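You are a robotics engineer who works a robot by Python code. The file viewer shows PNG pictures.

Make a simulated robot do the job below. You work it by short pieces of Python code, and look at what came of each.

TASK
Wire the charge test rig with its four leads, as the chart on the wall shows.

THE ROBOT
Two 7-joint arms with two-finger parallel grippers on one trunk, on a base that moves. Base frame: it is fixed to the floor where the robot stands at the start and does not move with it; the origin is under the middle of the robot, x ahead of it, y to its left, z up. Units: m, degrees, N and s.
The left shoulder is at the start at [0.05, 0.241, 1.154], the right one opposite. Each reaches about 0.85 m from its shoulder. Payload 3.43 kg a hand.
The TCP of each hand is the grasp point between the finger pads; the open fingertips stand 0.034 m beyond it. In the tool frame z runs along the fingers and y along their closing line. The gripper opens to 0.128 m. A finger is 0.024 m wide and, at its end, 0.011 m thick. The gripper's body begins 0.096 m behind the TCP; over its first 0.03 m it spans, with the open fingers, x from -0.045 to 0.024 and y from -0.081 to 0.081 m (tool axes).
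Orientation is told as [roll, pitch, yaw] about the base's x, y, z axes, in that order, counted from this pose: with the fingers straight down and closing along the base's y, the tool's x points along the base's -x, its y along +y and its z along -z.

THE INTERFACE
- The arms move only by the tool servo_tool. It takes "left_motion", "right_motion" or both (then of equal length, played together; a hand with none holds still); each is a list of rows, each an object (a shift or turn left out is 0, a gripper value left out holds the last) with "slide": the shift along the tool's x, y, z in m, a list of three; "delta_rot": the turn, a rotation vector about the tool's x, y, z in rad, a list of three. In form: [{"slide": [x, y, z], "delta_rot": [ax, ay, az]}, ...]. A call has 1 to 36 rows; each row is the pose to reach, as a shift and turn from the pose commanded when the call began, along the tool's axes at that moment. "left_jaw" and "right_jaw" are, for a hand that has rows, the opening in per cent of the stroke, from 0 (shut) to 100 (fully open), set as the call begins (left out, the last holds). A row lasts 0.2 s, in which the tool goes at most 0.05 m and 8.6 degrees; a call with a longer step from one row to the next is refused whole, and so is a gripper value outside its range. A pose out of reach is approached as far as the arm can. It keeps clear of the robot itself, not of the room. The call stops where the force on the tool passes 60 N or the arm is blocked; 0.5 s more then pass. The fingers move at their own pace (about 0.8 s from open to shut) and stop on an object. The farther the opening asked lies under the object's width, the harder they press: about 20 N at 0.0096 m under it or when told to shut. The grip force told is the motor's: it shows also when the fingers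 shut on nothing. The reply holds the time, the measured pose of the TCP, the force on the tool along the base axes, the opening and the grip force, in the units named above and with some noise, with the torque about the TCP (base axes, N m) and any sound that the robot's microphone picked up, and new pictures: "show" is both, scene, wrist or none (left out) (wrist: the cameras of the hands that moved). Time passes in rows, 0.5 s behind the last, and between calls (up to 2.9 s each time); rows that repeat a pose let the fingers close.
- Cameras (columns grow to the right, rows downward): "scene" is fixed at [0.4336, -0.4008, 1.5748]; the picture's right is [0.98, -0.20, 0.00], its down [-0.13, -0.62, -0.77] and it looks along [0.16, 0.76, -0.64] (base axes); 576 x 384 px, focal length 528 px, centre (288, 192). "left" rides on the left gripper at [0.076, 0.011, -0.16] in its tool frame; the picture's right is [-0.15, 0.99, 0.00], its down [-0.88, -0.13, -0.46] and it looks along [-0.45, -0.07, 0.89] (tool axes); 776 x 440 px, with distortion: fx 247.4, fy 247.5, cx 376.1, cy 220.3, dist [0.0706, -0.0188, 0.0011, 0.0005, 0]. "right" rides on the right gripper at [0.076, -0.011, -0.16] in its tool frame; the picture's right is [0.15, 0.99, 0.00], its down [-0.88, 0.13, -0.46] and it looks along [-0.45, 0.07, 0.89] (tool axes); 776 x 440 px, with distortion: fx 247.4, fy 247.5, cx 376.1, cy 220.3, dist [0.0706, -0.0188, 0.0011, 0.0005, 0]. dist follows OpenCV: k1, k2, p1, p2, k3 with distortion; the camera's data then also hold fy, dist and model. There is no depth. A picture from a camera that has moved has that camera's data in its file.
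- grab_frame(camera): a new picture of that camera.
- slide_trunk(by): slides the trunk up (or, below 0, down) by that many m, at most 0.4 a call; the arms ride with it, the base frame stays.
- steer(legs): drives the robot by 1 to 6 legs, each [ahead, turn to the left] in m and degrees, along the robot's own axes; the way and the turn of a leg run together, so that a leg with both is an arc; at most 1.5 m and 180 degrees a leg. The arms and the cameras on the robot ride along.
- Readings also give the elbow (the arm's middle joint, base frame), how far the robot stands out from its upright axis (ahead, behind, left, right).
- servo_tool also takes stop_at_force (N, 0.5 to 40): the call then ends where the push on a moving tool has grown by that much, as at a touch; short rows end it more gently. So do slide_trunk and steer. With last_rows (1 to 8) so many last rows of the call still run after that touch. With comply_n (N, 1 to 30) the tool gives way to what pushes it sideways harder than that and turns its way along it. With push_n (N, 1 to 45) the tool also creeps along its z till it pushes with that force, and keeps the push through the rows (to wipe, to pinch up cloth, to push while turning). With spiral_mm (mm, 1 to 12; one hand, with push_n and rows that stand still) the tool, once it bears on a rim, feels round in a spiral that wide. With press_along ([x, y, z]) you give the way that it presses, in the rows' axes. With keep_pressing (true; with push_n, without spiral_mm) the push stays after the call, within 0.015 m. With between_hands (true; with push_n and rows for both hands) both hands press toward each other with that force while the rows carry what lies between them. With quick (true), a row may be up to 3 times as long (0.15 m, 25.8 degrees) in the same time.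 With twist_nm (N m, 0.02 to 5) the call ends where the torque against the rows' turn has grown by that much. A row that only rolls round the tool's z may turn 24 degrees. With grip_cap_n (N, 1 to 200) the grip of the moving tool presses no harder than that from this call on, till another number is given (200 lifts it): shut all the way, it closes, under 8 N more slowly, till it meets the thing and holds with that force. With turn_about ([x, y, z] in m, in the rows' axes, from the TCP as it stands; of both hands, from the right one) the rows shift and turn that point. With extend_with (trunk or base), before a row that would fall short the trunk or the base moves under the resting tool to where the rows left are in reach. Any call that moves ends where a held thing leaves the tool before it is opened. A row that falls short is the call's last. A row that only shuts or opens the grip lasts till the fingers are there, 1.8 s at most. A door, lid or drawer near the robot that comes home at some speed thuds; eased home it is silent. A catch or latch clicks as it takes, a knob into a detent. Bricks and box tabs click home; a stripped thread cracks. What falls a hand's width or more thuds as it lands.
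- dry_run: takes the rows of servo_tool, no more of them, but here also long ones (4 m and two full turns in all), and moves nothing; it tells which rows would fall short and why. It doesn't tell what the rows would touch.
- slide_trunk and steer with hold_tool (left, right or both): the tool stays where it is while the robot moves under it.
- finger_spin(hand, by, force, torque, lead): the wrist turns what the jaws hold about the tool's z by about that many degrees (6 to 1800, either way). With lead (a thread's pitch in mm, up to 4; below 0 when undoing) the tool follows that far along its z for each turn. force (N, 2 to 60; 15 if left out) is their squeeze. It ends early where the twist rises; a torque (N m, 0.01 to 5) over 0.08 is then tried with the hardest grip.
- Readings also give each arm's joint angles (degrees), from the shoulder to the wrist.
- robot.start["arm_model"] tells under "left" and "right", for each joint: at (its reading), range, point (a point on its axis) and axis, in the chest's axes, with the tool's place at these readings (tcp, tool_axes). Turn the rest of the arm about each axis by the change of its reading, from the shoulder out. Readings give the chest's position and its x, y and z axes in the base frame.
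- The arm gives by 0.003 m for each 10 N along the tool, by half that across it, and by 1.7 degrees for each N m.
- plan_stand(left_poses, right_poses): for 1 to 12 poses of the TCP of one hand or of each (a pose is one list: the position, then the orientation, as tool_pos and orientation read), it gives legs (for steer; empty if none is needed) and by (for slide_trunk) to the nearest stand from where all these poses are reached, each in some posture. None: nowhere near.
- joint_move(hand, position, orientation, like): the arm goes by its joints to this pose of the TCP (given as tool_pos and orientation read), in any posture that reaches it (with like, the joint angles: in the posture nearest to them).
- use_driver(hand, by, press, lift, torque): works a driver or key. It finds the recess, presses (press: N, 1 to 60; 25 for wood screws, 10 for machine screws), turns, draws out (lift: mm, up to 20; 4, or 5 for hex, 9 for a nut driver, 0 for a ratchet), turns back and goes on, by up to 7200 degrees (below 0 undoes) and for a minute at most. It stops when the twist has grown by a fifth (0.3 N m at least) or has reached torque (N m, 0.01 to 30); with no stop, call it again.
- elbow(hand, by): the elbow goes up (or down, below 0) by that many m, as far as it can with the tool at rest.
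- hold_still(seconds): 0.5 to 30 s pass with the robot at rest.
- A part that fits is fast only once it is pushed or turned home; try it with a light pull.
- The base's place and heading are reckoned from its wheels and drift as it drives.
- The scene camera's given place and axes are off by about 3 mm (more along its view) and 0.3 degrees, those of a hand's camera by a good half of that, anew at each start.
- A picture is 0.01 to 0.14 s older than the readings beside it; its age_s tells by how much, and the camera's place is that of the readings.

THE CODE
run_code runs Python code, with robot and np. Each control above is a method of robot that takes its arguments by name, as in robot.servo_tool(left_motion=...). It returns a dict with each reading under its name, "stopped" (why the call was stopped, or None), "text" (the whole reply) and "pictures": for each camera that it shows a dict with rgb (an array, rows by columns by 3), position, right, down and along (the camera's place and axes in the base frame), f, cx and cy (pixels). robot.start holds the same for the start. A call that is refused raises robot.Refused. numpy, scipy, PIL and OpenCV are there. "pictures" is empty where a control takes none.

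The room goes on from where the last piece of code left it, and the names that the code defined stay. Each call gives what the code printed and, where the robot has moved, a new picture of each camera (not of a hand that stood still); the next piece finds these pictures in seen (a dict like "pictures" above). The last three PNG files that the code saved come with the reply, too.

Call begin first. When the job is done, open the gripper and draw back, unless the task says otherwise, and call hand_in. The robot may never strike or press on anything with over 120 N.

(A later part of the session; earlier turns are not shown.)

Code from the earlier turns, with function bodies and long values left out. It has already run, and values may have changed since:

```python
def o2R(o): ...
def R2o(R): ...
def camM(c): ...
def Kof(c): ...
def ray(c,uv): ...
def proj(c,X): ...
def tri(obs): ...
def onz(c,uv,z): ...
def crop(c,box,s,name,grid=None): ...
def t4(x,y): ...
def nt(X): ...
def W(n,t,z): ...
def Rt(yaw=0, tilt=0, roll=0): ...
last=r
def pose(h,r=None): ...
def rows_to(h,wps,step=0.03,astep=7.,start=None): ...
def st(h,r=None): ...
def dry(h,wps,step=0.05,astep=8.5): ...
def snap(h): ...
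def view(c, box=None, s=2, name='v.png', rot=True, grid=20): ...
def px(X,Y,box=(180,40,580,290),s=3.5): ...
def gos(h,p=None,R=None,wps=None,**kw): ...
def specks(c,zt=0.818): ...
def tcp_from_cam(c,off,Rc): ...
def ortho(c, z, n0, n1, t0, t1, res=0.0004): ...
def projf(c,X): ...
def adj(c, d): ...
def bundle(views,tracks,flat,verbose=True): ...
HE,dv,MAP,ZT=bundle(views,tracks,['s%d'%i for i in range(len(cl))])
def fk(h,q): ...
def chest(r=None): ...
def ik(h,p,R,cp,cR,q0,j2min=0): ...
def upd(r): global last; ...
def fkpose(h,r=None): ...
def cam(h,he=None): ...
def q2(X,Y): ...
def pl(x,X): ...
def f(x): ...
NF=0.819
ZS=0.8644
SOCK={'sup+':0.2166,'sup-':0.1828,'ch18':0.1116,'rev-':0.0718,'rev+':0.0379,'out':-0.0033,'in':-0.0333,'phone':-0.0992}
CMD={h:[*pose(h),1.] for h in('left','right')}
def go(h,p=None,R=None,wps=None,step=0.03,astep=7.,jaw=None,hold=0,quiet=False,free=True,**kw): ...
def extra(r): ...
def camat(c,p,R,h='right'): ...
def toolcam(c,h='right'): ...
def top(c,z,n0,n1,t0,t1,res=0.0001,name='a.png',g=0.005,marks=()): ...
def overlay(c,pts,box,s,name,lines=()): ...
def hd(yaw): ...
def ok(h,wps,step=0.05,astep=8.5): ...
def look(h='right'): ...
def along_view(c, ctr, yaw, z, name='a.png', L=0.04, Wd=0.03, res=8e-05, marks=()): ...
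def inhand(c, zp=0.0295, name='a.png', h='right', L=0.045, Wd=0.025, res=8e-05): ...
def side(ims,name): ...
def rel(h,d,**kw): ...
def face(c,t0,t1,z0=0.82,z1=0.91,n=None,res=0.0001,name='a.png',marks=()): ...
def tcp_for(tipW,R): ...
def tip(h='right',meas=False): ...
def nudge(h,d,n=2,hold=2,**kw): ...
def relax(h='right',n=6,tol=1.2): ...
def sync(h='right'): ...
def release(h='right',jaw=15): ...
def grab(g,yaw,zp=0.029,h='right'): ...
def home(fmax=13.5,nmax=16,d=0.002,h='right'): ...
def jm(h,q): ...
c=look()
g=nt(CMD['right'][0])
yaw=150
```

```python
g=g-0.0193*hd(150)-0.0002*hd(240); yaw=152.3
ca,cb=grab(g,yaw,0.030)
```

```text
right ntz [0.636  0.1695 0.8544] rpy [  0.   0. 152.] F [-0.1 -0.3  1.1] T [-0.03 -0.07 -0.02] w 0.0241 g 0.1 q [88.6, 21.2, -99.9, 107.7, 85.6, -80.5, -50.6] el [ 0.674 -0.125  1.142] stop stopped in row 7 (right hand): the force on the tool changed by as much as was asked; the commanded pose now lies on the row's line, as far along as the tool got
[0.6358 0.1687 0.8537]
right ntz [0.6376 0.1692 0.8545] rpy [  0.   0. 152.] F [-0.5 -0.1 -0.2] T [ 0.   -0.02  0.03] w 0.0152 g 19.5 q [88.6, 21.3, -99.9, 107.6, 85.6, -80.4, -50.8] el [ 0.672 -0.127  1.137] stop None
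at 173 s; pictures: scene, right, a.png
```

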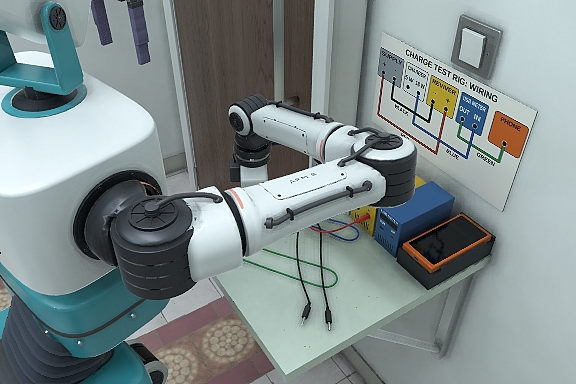

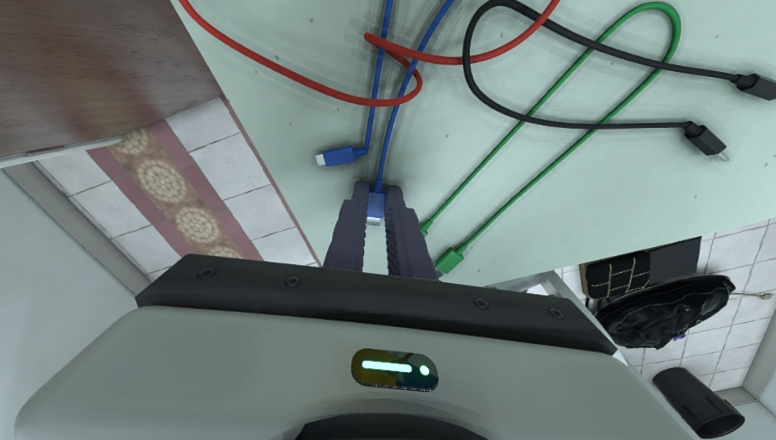

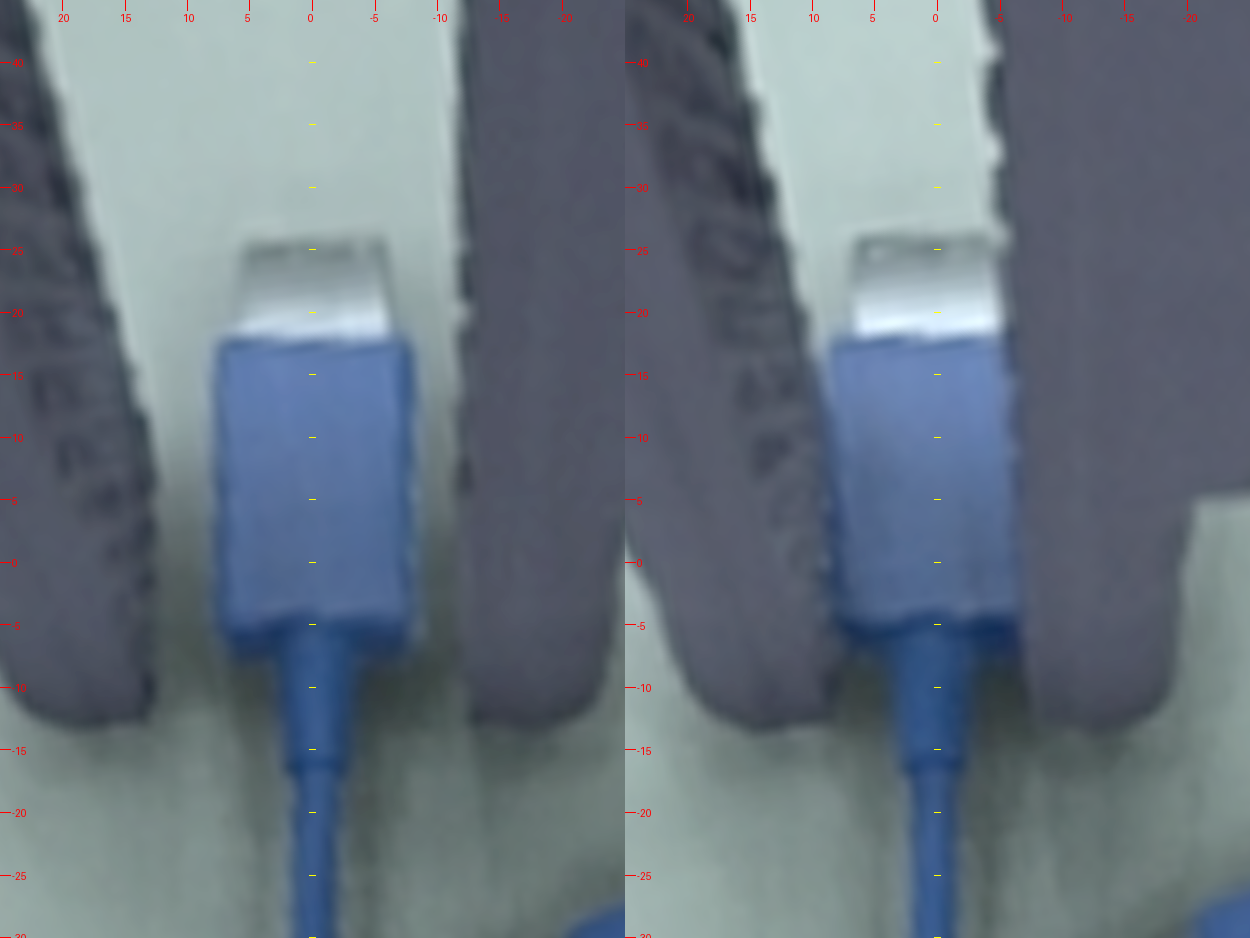

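```python
TIP=np.array([-0.0252,0.0007,0.0303]); k='ch18'; R=Rt(0,0)
gos('right',wps=[(W(0.635,0.17,0.885),None),(W(0.655,0.175,0.915),Rt(110,0)),(W(0.70,0.17,0.925),Rt(55,0))],step=0.008,astep=5,hold=1)
c=look(); view(c,(150,0,600,280),3,'a.png')
gos('right',wps=[(W(0.745,0.13,0.925),Rt(10,0)),(W(0.775,0.112,0.92),R)],step=0.008,astep=5,hold=2)
c=look(); view(c,(150,0,600,280),3,'b.png')
```

```text
right ntz [0.6997 0.1698 0.9262] rpy [ 0.1 -0.2 55.3] F [ 0.1 -0.7  0.5] T [-0.01 -0.03 -0.02] w 0.0152 g 20.6 q [96.4, 22.2, -95.5, 97.1, 95.5, -85.9, 33.7] el [ 0.673 -0.129  1.179] stop None
right ntz [0.7735 0.1119 0.9199] rpy [ 0.1  0.  -0.1] F [0.4 0.5 0.1] T [ 0.02  0.01 -0.02] w 0.0152 g 20.0 q [95.3, 29.6, -96.7, 89.0, 94.7, -85.9, 73.5] el [ 0.669 -0.17   1.178] stop None
at 182 s; pictures: scene, right, a.png, b.png
```

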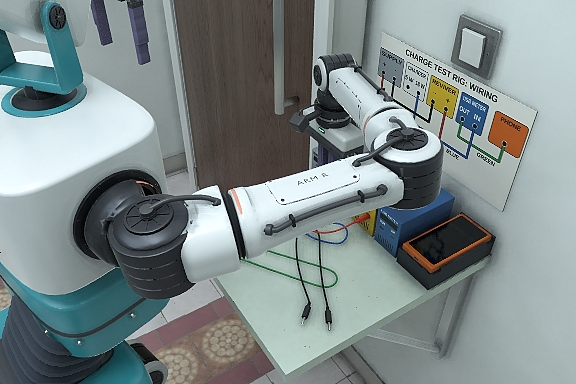

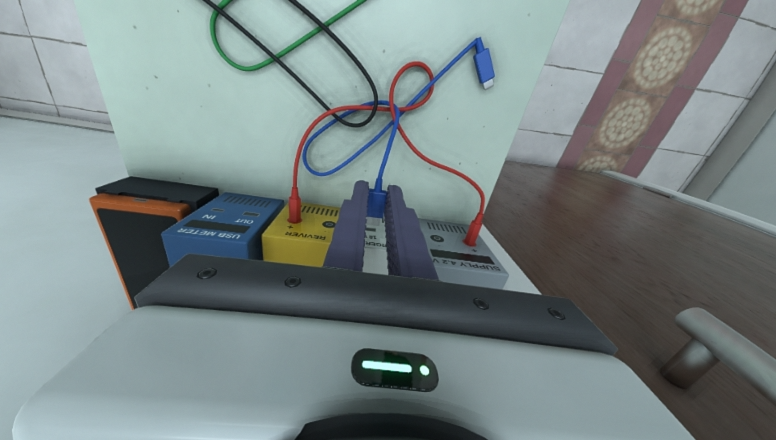

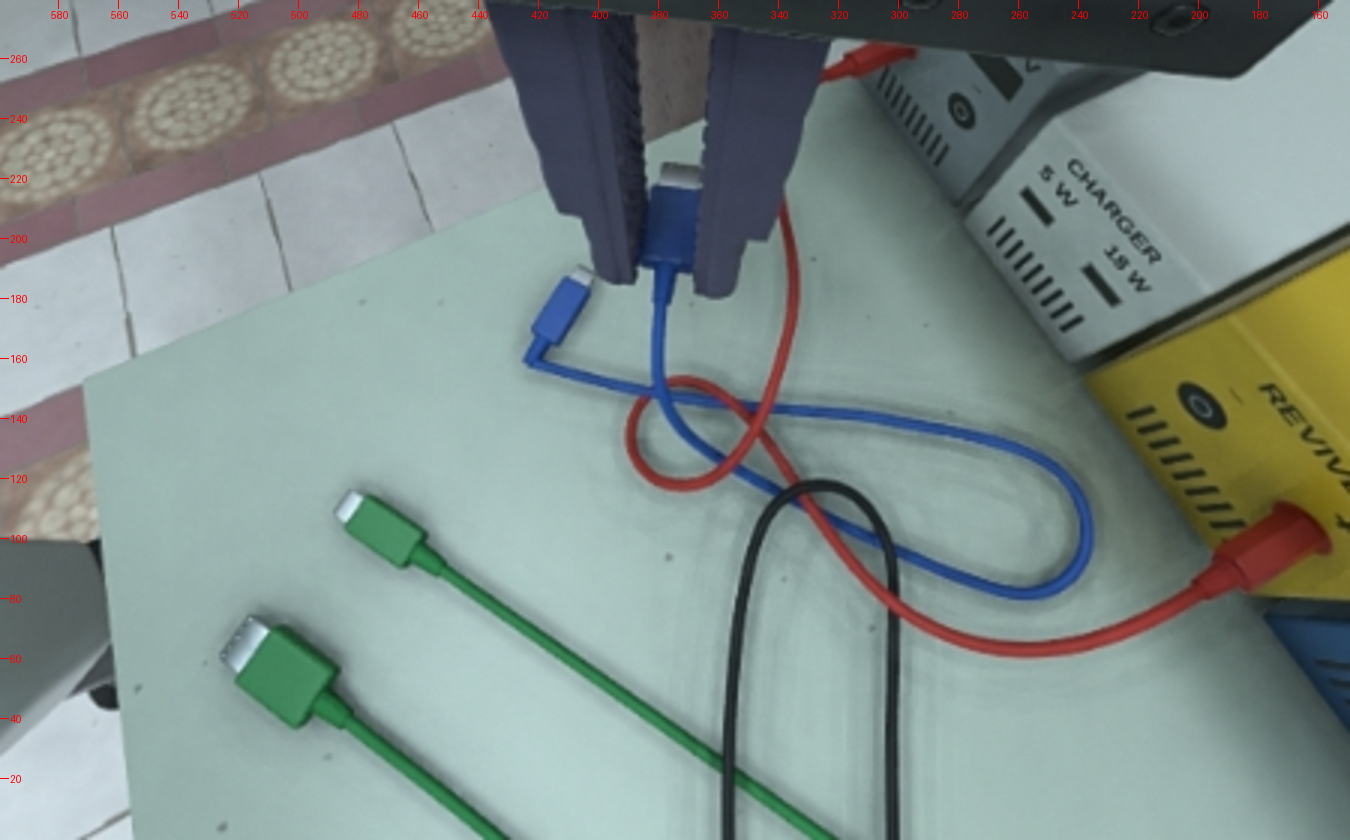

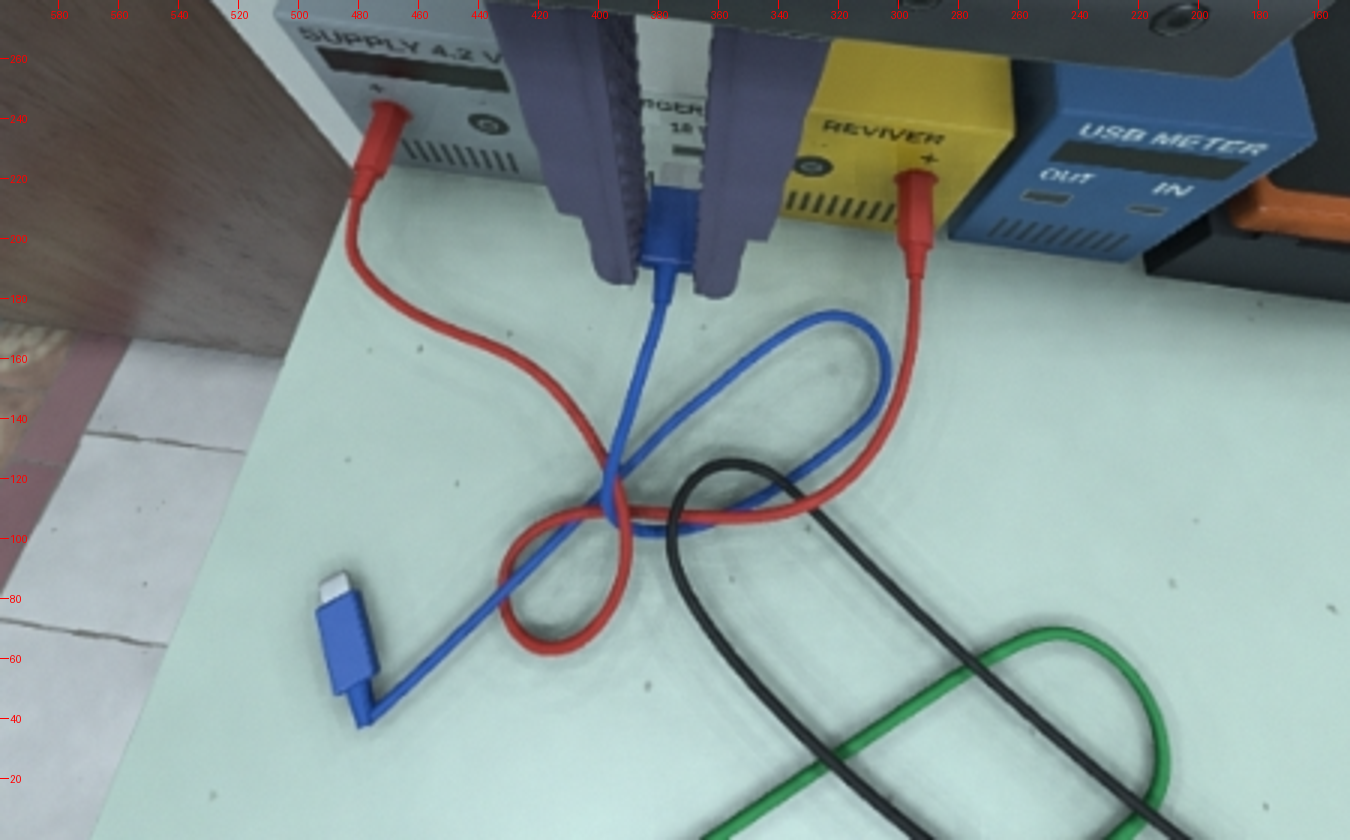

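```python
gos('right',tcp_for(W(NF-.008,SOCK[k],ZS),R),R,step=0.005,hold=3)
c=look(); print(tip(),nt(fkpose('right')[0]+fkpose('right')[1]@TIP))
side([inhand(c,.0303,name=None),face(c,SOCK[k]-.045,SOCK[k]+.045,name=None)],'a.png')
```

```text
right ntz [0.7851 0.112  0.8954] rpy [0.1 0.1 0.1] F [-0.4 -0.5 -1.2] T [-0.02 -0.03  0.01] w 0.0152 g 19.9 q [94.3, 28.6, -99.4, 85.7, 94.3, -82.9, 71.1] el [ 0.669 -0.164  1.165] stop None
[0.8108 0.1119 0.8646] [0.8104 0.1114 0.8655]
at 184 s; pictures: scene, right, a.png
```

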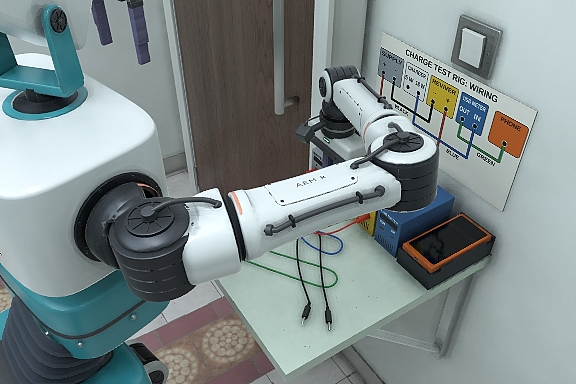

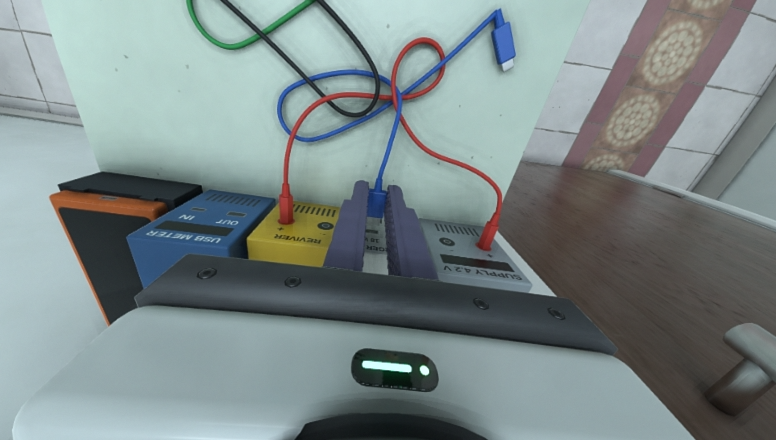

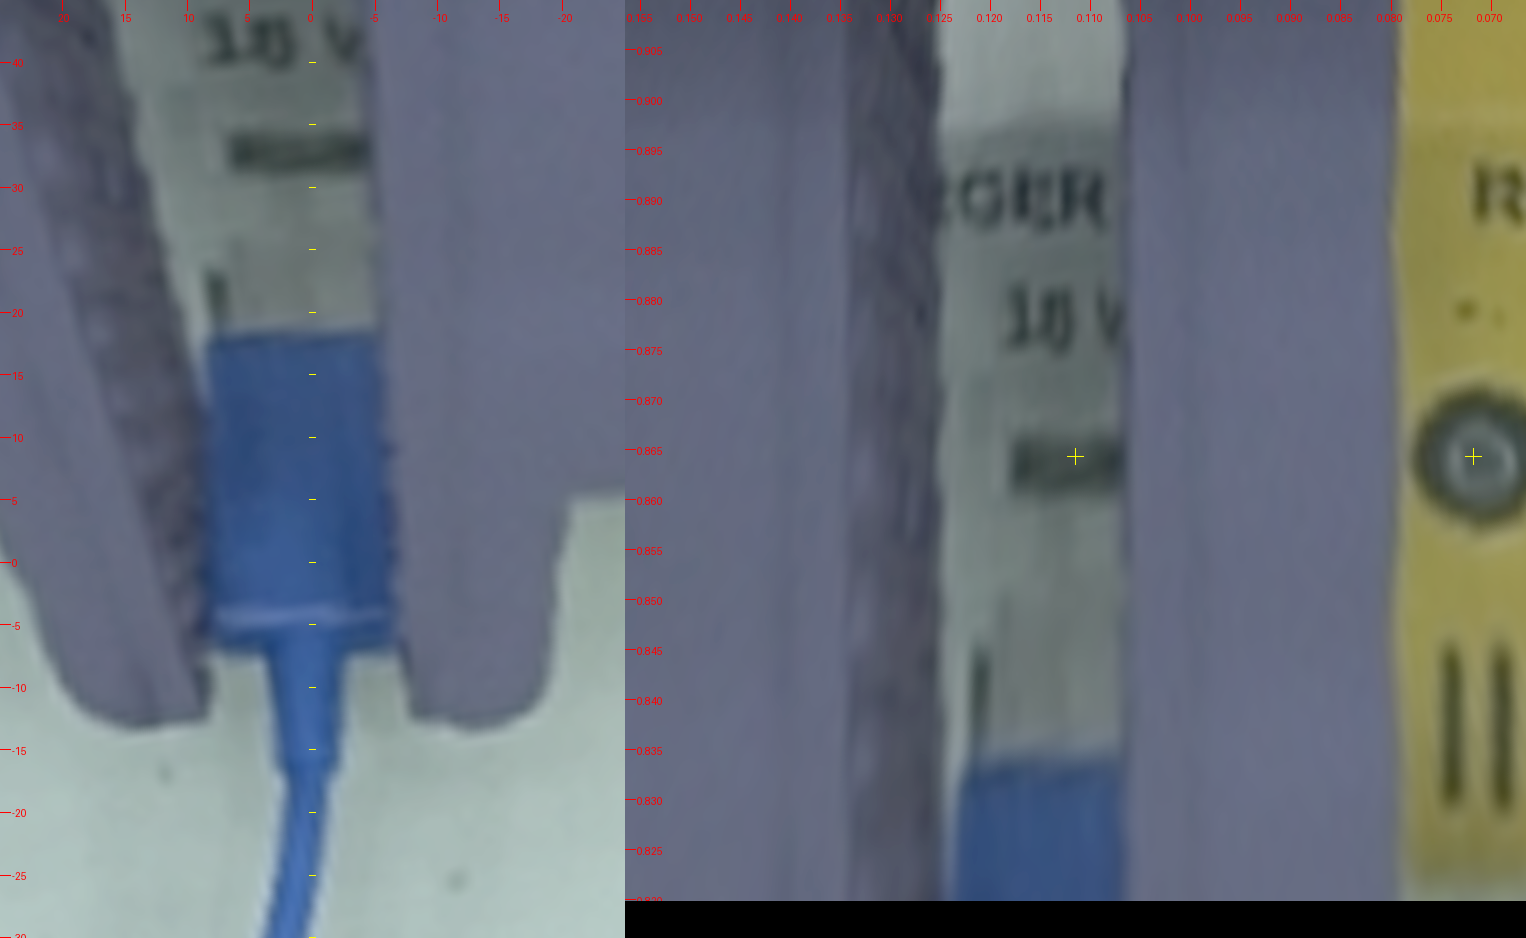

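```python
go('right',tcp_for(W(NF-.003,SOCK[k],ZS-.0003),R),R,step=0.003,hold=2); print(tip())
r=rel('right',(0.009,0,0),step=0.0005,stop_at_force=4); print(tip(meas=True))
c=look(); side([inhand(c,.0303,name=None),face(c,SOCK[k]-.045,SOCK[k]+.03,name=None)],'a.png')
```

```text
right ntz [0.7907 0.1112 0.8966] rpy [ 0.   0.  -0.1] F [ 0.3 -0.2  0.6] T [-0.   -0.01  0.01] w 0.0152 g 19.4 q [94.1, 28.3, -99.3, 84.6, 94.4, -83.0, 70.2] el [ 0.67  -0.164  1.167] stop None
[0.816  0.1117 0.8646]
right ntz [0.7937 0.1112 0.8946] rpy [ 0.   0.  -0.1] F [-0.9  0.2  0.5] T [-0.    0.04 -0.01] w 0.0152 g 20.3 q [94.0, 28.1, -99.2, 83.3, 94.4, -83.1, 69.3] el [ 0.672 -0.159  1.167] stop stopped in row 12 (right hand): the force on the tool changed by as much as was asked; the commanded pose now lies on the row's line, as far along as the tool got
   >> stopped in row 12 (right hand): the force on the tool changed by as much as was asked; the commanded pose now lies on the row's line, as far along as the tool got
[0.8189 0.1119 0.8643]
at 188 s; pictures: scene, right, a.png
```

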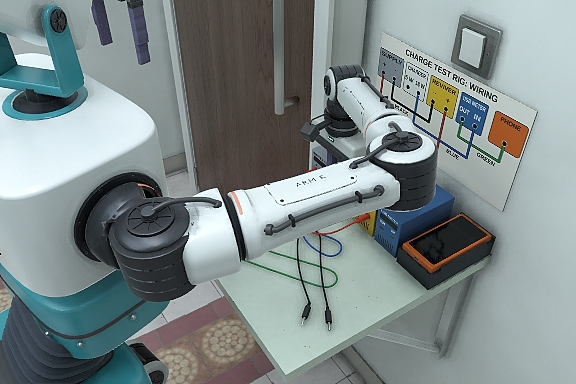

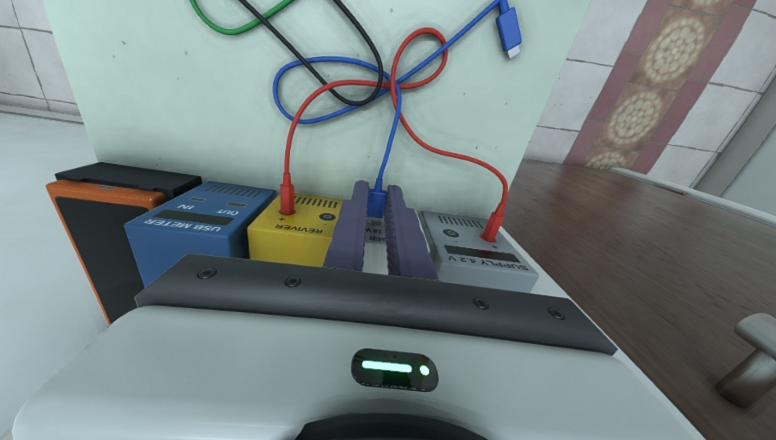

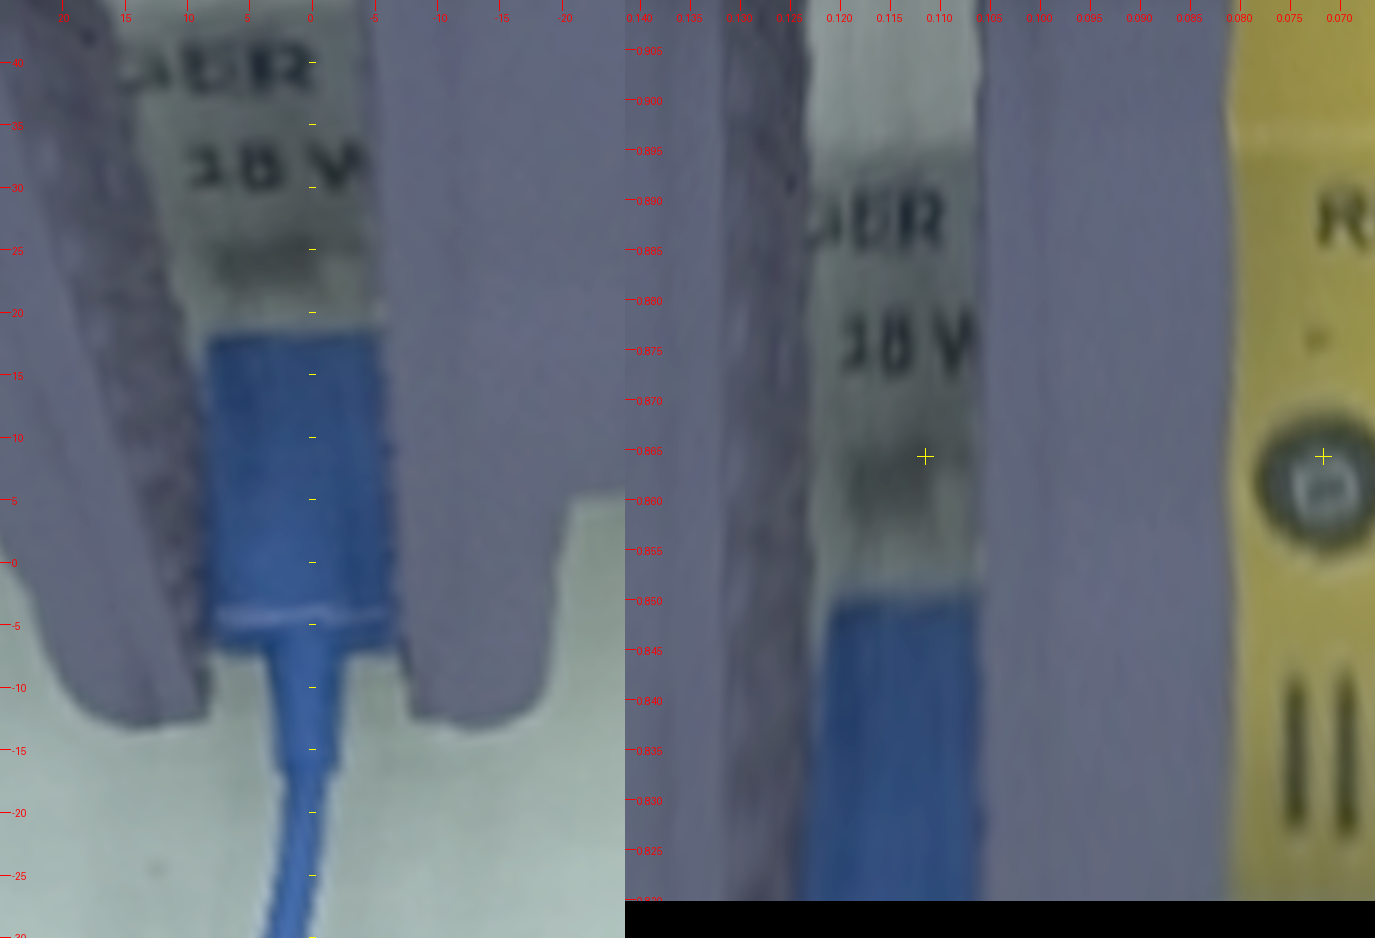

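```python
rel('right',(-0.002,0,0),hold=1)
rel('right',(0,0,-0.0011),hold=2); print(tip(),nt(fkpose('right')[0]+fkpose('right')[1]@TIP))
r=rel('right',(0.008,0,0),step=0.0005,stop_at_force=4); print(tip(meas=True),nt(fkpose('right')[0]+fkpose('right')[1]@TIP))
c=look(); side([inhand(c,.0303,name=None),face(c,SOCK[k]-.045,SOCK[k]+.03,name=None)],'a.png')
```

```text
right ntz [0.7926 0.111  0.8937] rpy [0.2 0.  0. ] F [-0.6 -0.1 -1. ] T [-0.01  0.06 -0.03] w 0.0152 g 20.3 q [94.0, 28.1, -99.1, 83.8, 94.4, -83.1, 69.6] el [ 0.667 -0.162  1.164] stop None
right ntz [0.7924 0.1109 0.8934] rpy [ 0.3 -0.3  0. ] F [-1.1  1.   3.6] T [ 0.01 -0.03 -0.02] w 0.0152 g 19.8 q [94.0, 28.4, -99.1, 84.2, 94.0, -82.8, 69.9] el [ 0.667 -0.165  1.164] stop None
[0.8175 0.1118 0.8629] [0.8179 0.1112 0.8657]
right ntz [0.7946 0.1109 0.8953] rpy [0.2 0.  0. ] F [-3.   0.2  3.3] T [0.01 0.03 0.  ] w 0.0152 g 19.9 q [93.8, 28.0, -98.9, 83.2, 94.3, -83.2, 69.2] el [ 0.67  -0.163  1.163] stop stopped in row 8 (right hand): the force on the tool changed by as much as was asked; the commanded pose now lies on the row's line, as far along as the tool got
   >> stopped in row 8 (right hand): the force on the tool changed by as much as was asked; the commanded pose now lies on the row's line, as far along as the tool got
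[0.8198 0.1117 0.865 ] [0.8191 0.1117 0.8653]
at 191 s; pictures: scene, a.png
```

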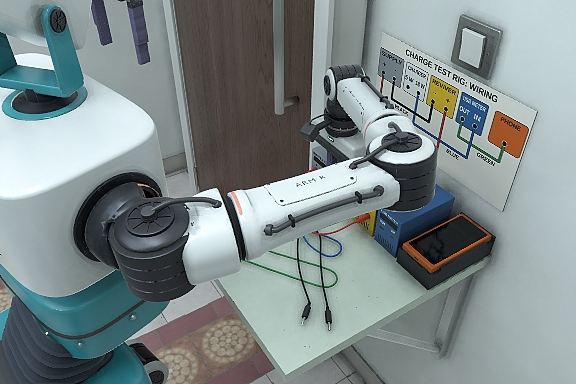

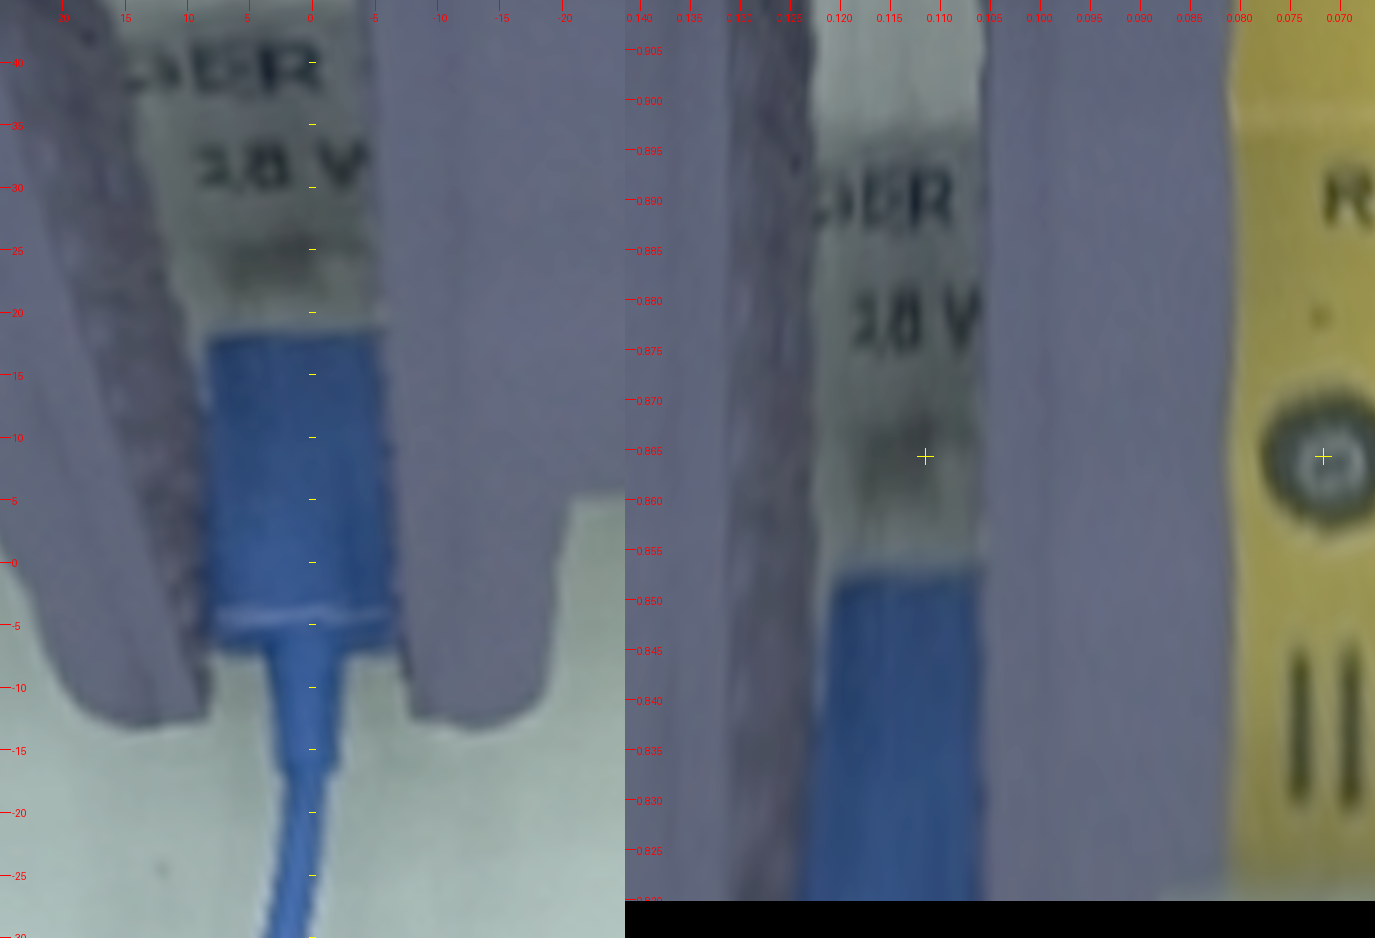

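```python
nudge('right',(0,0,0.001))
home(fmax=11,d=0.0015,nmax=14)
c=look(); inhand(c,.0303,name='a.png'); print(tip(meas=True))
```

```text
fk [0.7942 0.1105 0.8957] meas [0.7946 0.1109 0.8952] F [-2.3  1.3  2.6] T [0.   0.01 0.02] w 0.0152
fk [0.7945 0.1106 0.8959] meas [0.7946 0.111  0.8953] F [-3.   0.6  2.6] T [-0.04  0.04 -0.07] w 0.0152
fk [0.796  0.1101 0.8951] meas [0.7948 0.1112 0.895 ] F [-5.1  0.5  2. ] T [0.01 0.07 0.01] w 0.0152
fk [0.7967 0.1099 0.8952] meas [0.7965 0.1106 0.8954] F [-5.1  1.   3.1] T [0.05 0.12 0.  ] w 0.0152
fk [0.7981 0.1098 0.8954] meas [0.7966 0.1115 0.8949] F [-9.2 -1.5  1.6] T [-0.05  0.18 -0.03] w 0.0152
fk [0.7982 0.1107 0.8953] meas [0.7972 0.1115 0.895 ] F [-10.4  -0.5   2. ] T [-0.    0.26 -0.02] w 0.0152
fk [0.8002 0.1099 0.8947] meas [0.799  0.1113 0.8949] F [-8.5  0.8  1.5] T [ 0.03  0.17 -0.01] w 0.0152
fk [0.8015 0.1097 0.8945] meas [0.8007 0.1109 0.8944] F [-7.2  1.7  0.6] T [0.01 0.18 0.  ] w 0.0152
   >> heard: snap
fk [0.8021 0.1101 0.8948] meas [0.8017 0.1102 0.8945] F [-9.7 -0.9  2.1] T [-0.    0.27  0.  ] w 0.0152
fk [0.8027 0.1097 0.8949] meas [0.8019 0.1101 0.8946] F [-13.1   1.1   2.9] T [ 0.05  0.31 -0.05] w 0.0151
[0.8267 0.1109 0.864 ]
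at 200 s; pictures: scene, right, a.png
```

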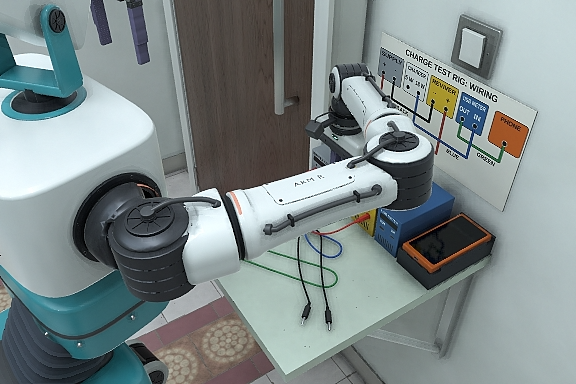

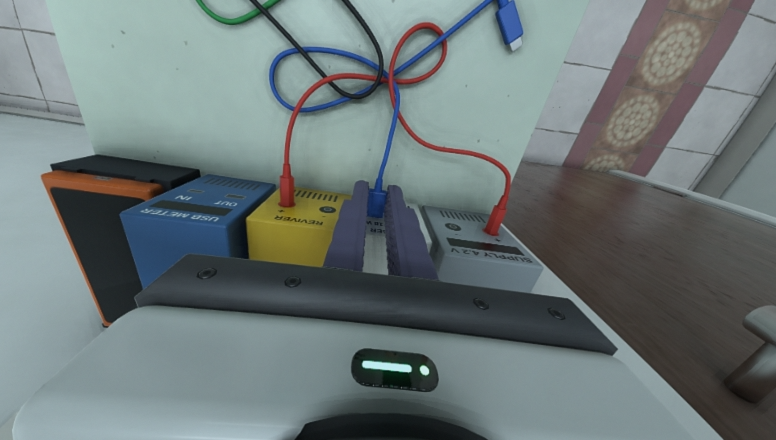

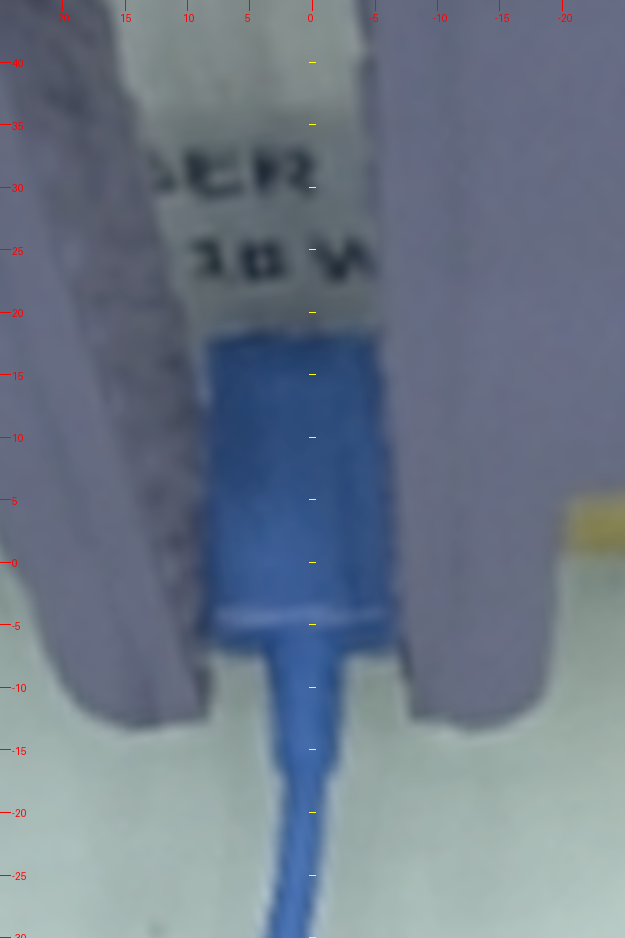

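```python
nudge('right',(0.0015,0,0.0002))
relax(); release(jaw=19)
gos('right',W(0.71,0.16,0.93),Rt(15,0),jaw=50,hold=3)
c=look(); view(c,(200,0,560,260),3.5,'b.png'); top(c,ZT+.003,0.62,0.74,0.11,0.24,name='a.png')
```

```text
fk [0.8024 0.1105 0.8962] meas [0.8021 0.1101 0.8947] F [-16.4   1.1   2.4] T [ 0.    0.41 -0.01] w 0.0151
fk [0.8025 0.1111 0.8954] meas [0.8018 0.1102 0.8944] F [-6.1  0.3  0. ] T [ 0.01  0.16 -0.04] w 0.0151
fk [0.8013 0.111  0.8951] meas [0.8015 0.1103 0.8943] F [ 0.7  1.8 -3.1] T [0.06 0.05 0.02] w 0.0151
fk [0.8007 0.1116 0.8948] meas [0.8015 0.1104 0.8942] F [ 0.2 -2.5 -0.8] T [-0.01 -0.01 -0.05] w 0.0151
fk [0.8011 0.1114 0.8953] meas [0.8014 0.1103 0.8942] F [-0.3 -0.1  0. ] T [-0.01 -0.03 -0.02] w 0.0151
relaxed [-0.7  0.7 -0.4]
right ntz [0.8015 0.1104 0.8945] rpy [ 0.1 -0.1 -0.1] F [-0.1  0.   0.3] T [ 0.01 -0.04  0.03] w 0.0238 g 0.0 q [93.4, 27.5, -98.4, 81.4, 94.0, -83.6, 68.0] el [ 0.67  -0.158  1.166] stop None
right ntz [0.7702 0.1115 0.9464] rpy [ 0.1 -0.1 -0.1] F [-1.  -0.3 -0.1] T [ 0.02  0.01 -0.02] w 0.0238 g 0.0 q [99.3, 29.7, -96.8, 89.3, 98.0, -87.8, 73.5] el [ 0.667 -0.173  1.189] stop None
right ntz [0.7116 0.1598 0.9317] rpy [-0.4  0.1 14.8] F [ 0.2 -1.1  0.2] T [ 0.    0.01 -0.01] w 0.0639 g 0.1 q [97.5, 23.1, -95.8, 95.3, 96.5, -87.0, 71.3] el [ 0.67  -0.134  1.183] stop None
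at 213 s; pictures: scene, right, b.png, a.png
```

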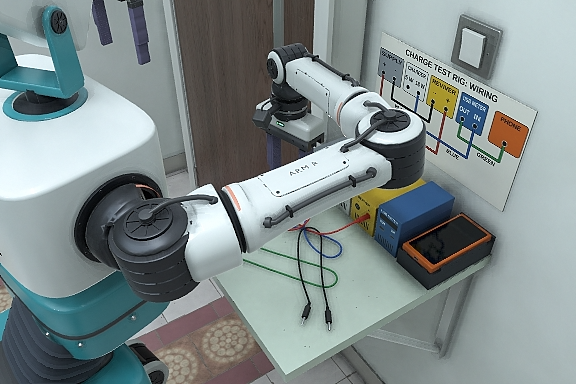

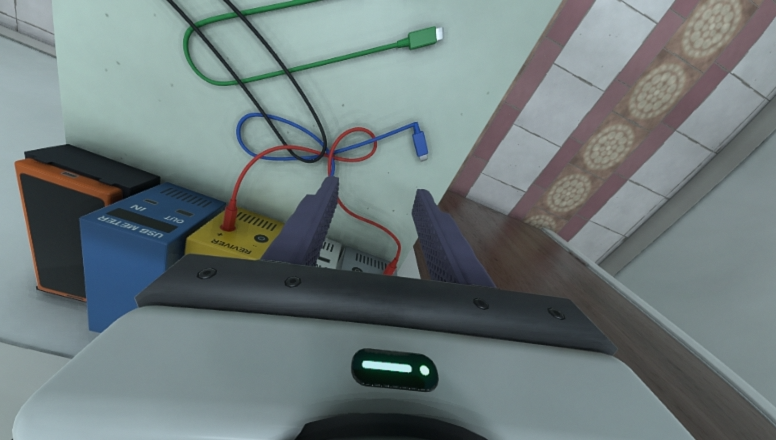

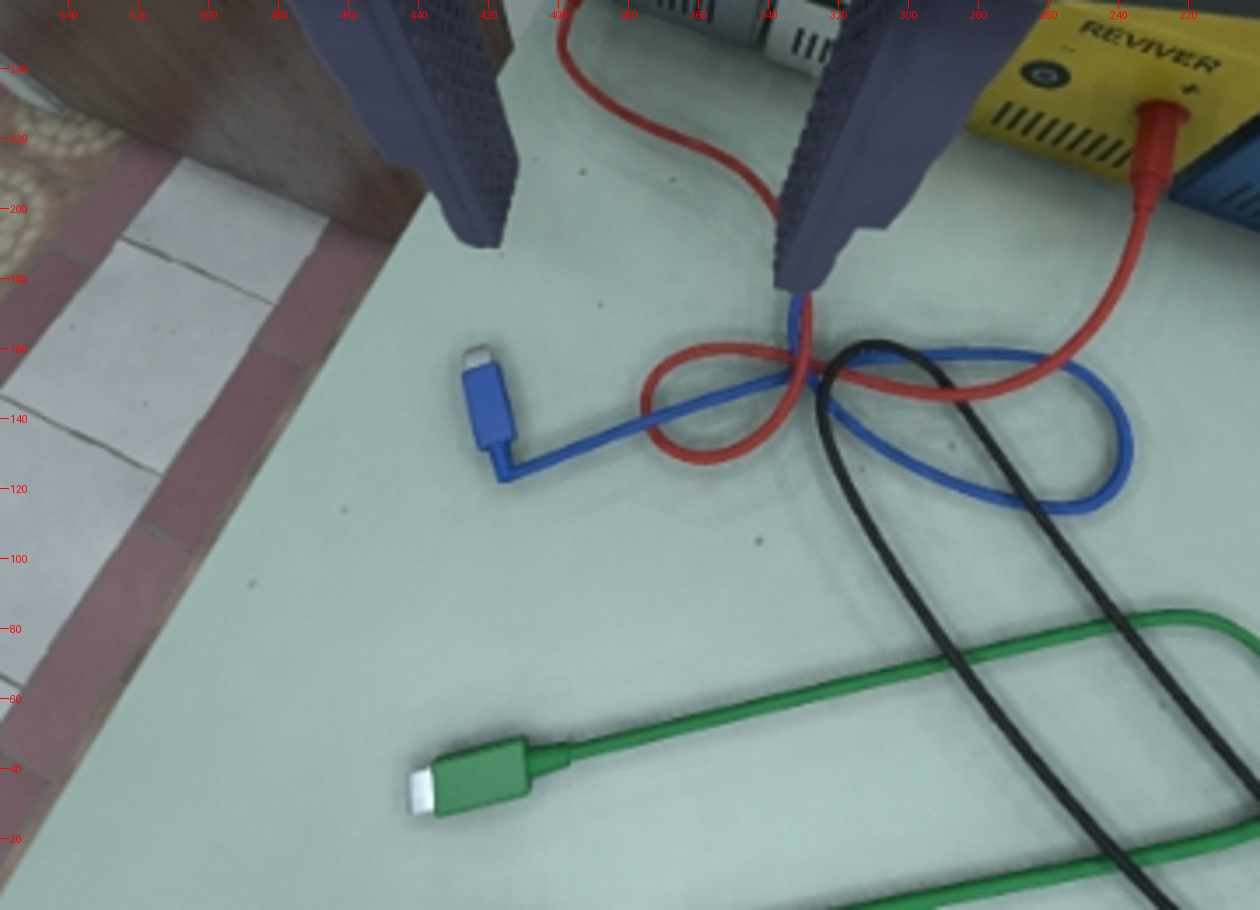

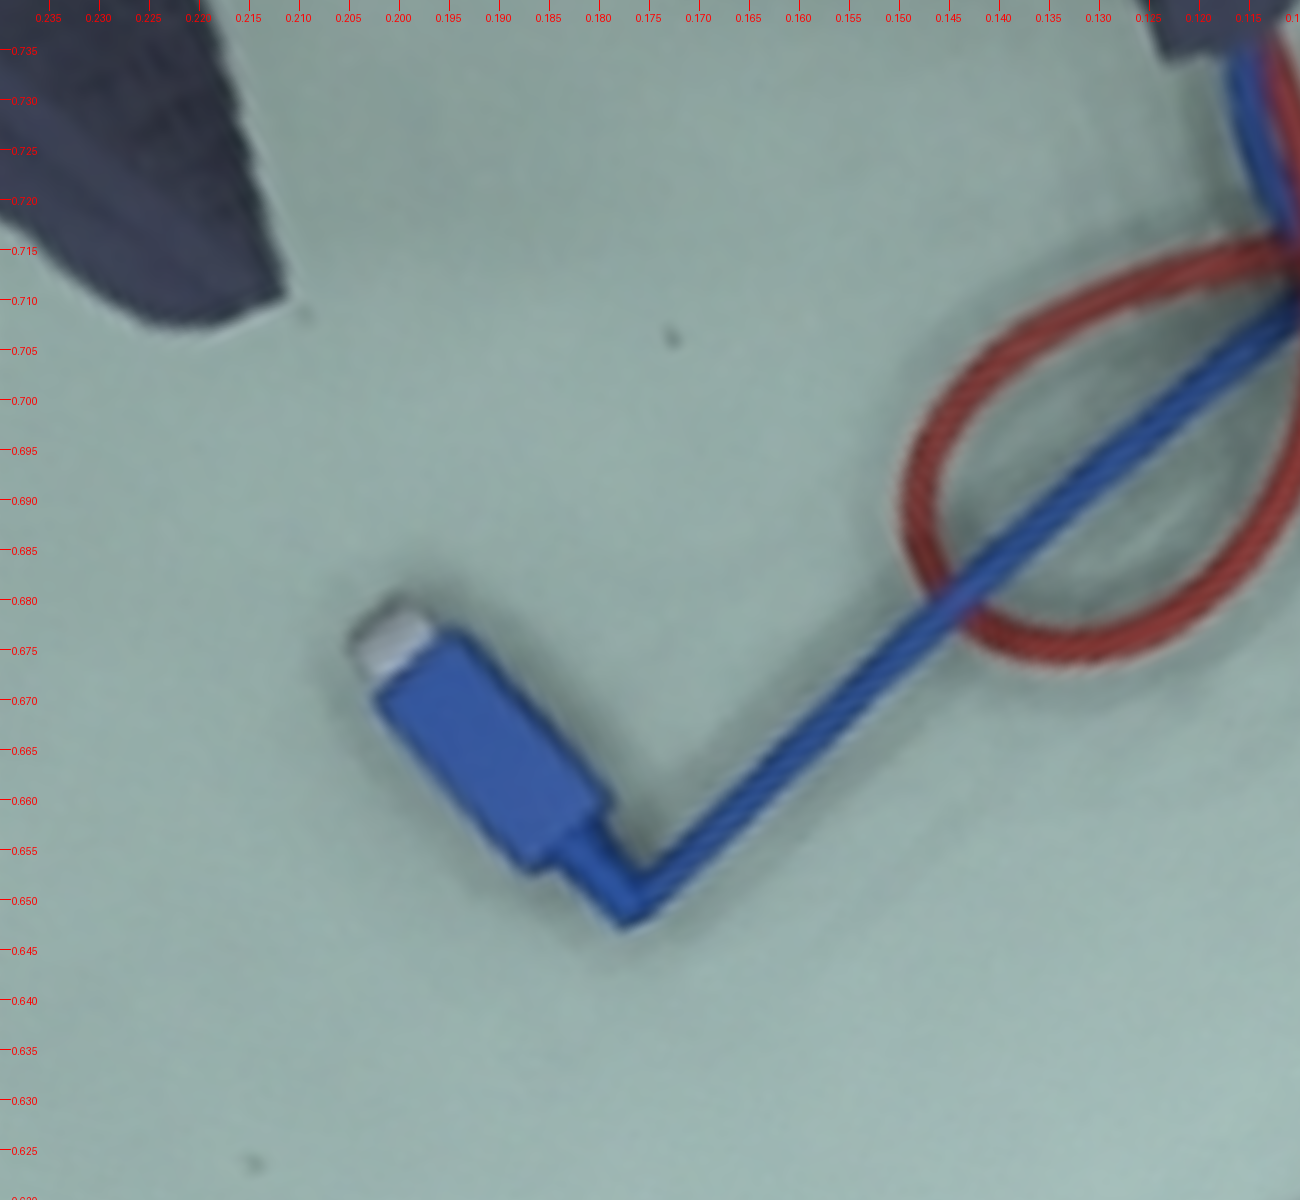

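```python
yaw=41.8; front=np.array([0.6728,0.1975,0]); g=front-0.015*hd(yaw)
gos('right',wps=[(W(g[0],g[1],0.92),Rt(yaw,0)),(W(g[0],g[1],ZT+.034+.018),None)],jaw=15,hold=3,step=0.012)
c=look(); along_view(c,g,yaw,ZT+.003); print(nt(CMD['right'][0]),g)
```

```text
right ntz [0.6616 0.1862 0.87  ] rpy [-0.2  0.2 42. ] F [ 0.7  0.4 -0.6] T [0.04 0.03 0.01] w 0.0193 g 0.1 q [90.7, 18.4, -98.9, 100.4, 89.2, -81.7, 54.6] el [ 0.674 -0.106  1.152] stop None
[0.6616 0.1871 0.8709] [0.6616 0.1875 0.    ]
at 216 s; pictures: scene, right, a.png
```

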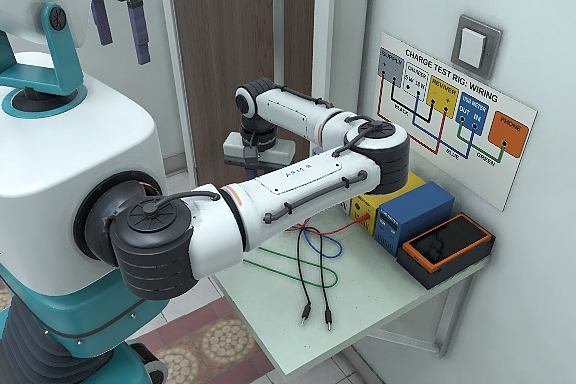

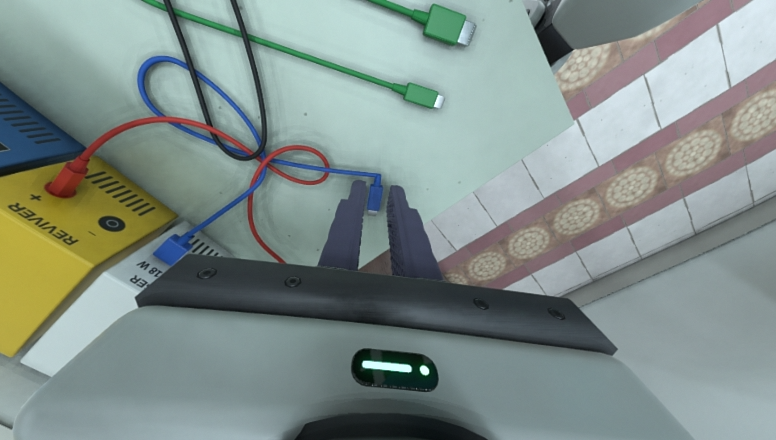

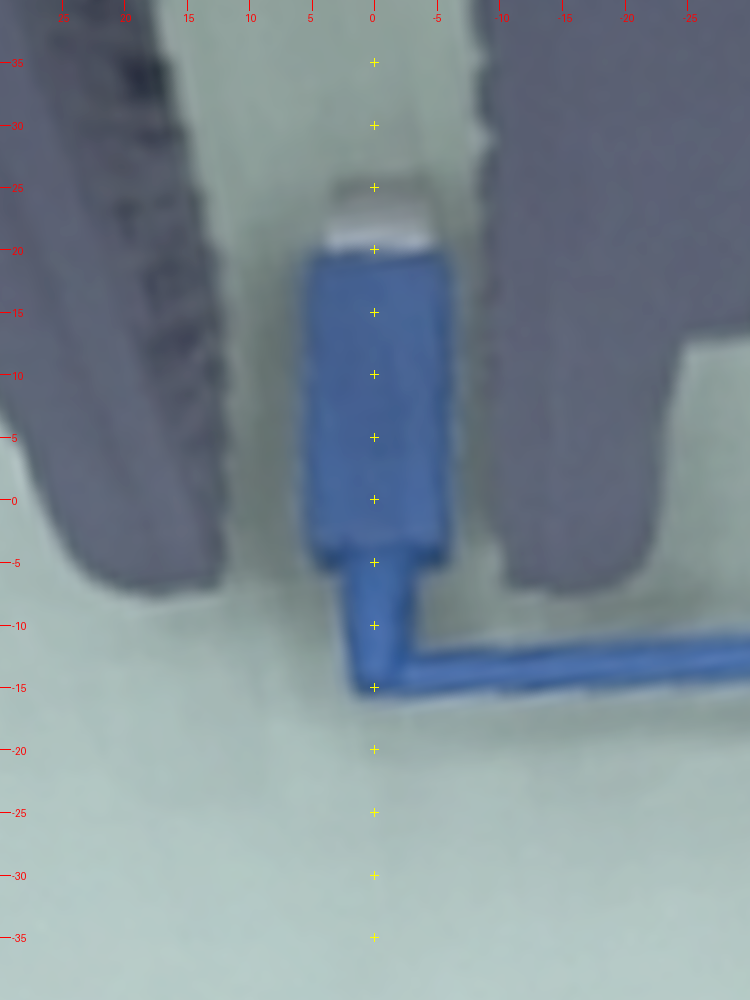

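```python
g=g+0.0033*hd(yaw)-0.0003*hd(yaw+90)
ca,cb=grab(g,yaw,0.031)
```

```text
right ntz [0.6658 0.1878 0.8537] rpy [ 0.  -0.1 41.8] F [ 0.5 -0.4  0.4] T [-0.02  0.01  0.01] w 0.0193 g 0.1 q [89.0, 18.1, -99.8, 99.4, 87.1, -80.1, 54.3] el [ 0.675 -0.109  1.144] stop stopped in row 8 (right hand): the force on the tool changed by as much as was asked; the commanded pose now lies on the row's line, as far along as the tool got
[0.6649 0.1893 0.8542]
right ntz [0.666  0.1882 0.854 ] rpy [ 0.  -0.1 41.8] F [-0.5  1.1 -0.4] T [-0.03  0.01  0.01] w 0.0109 g 20.0 q [89.0, 18.1, -99.7, 99.3, 87.2, -80.2, 54.2] el [ 0.675 -0.109  1.144] stop None
at 222 s; pictures: scene, right, a.png
```

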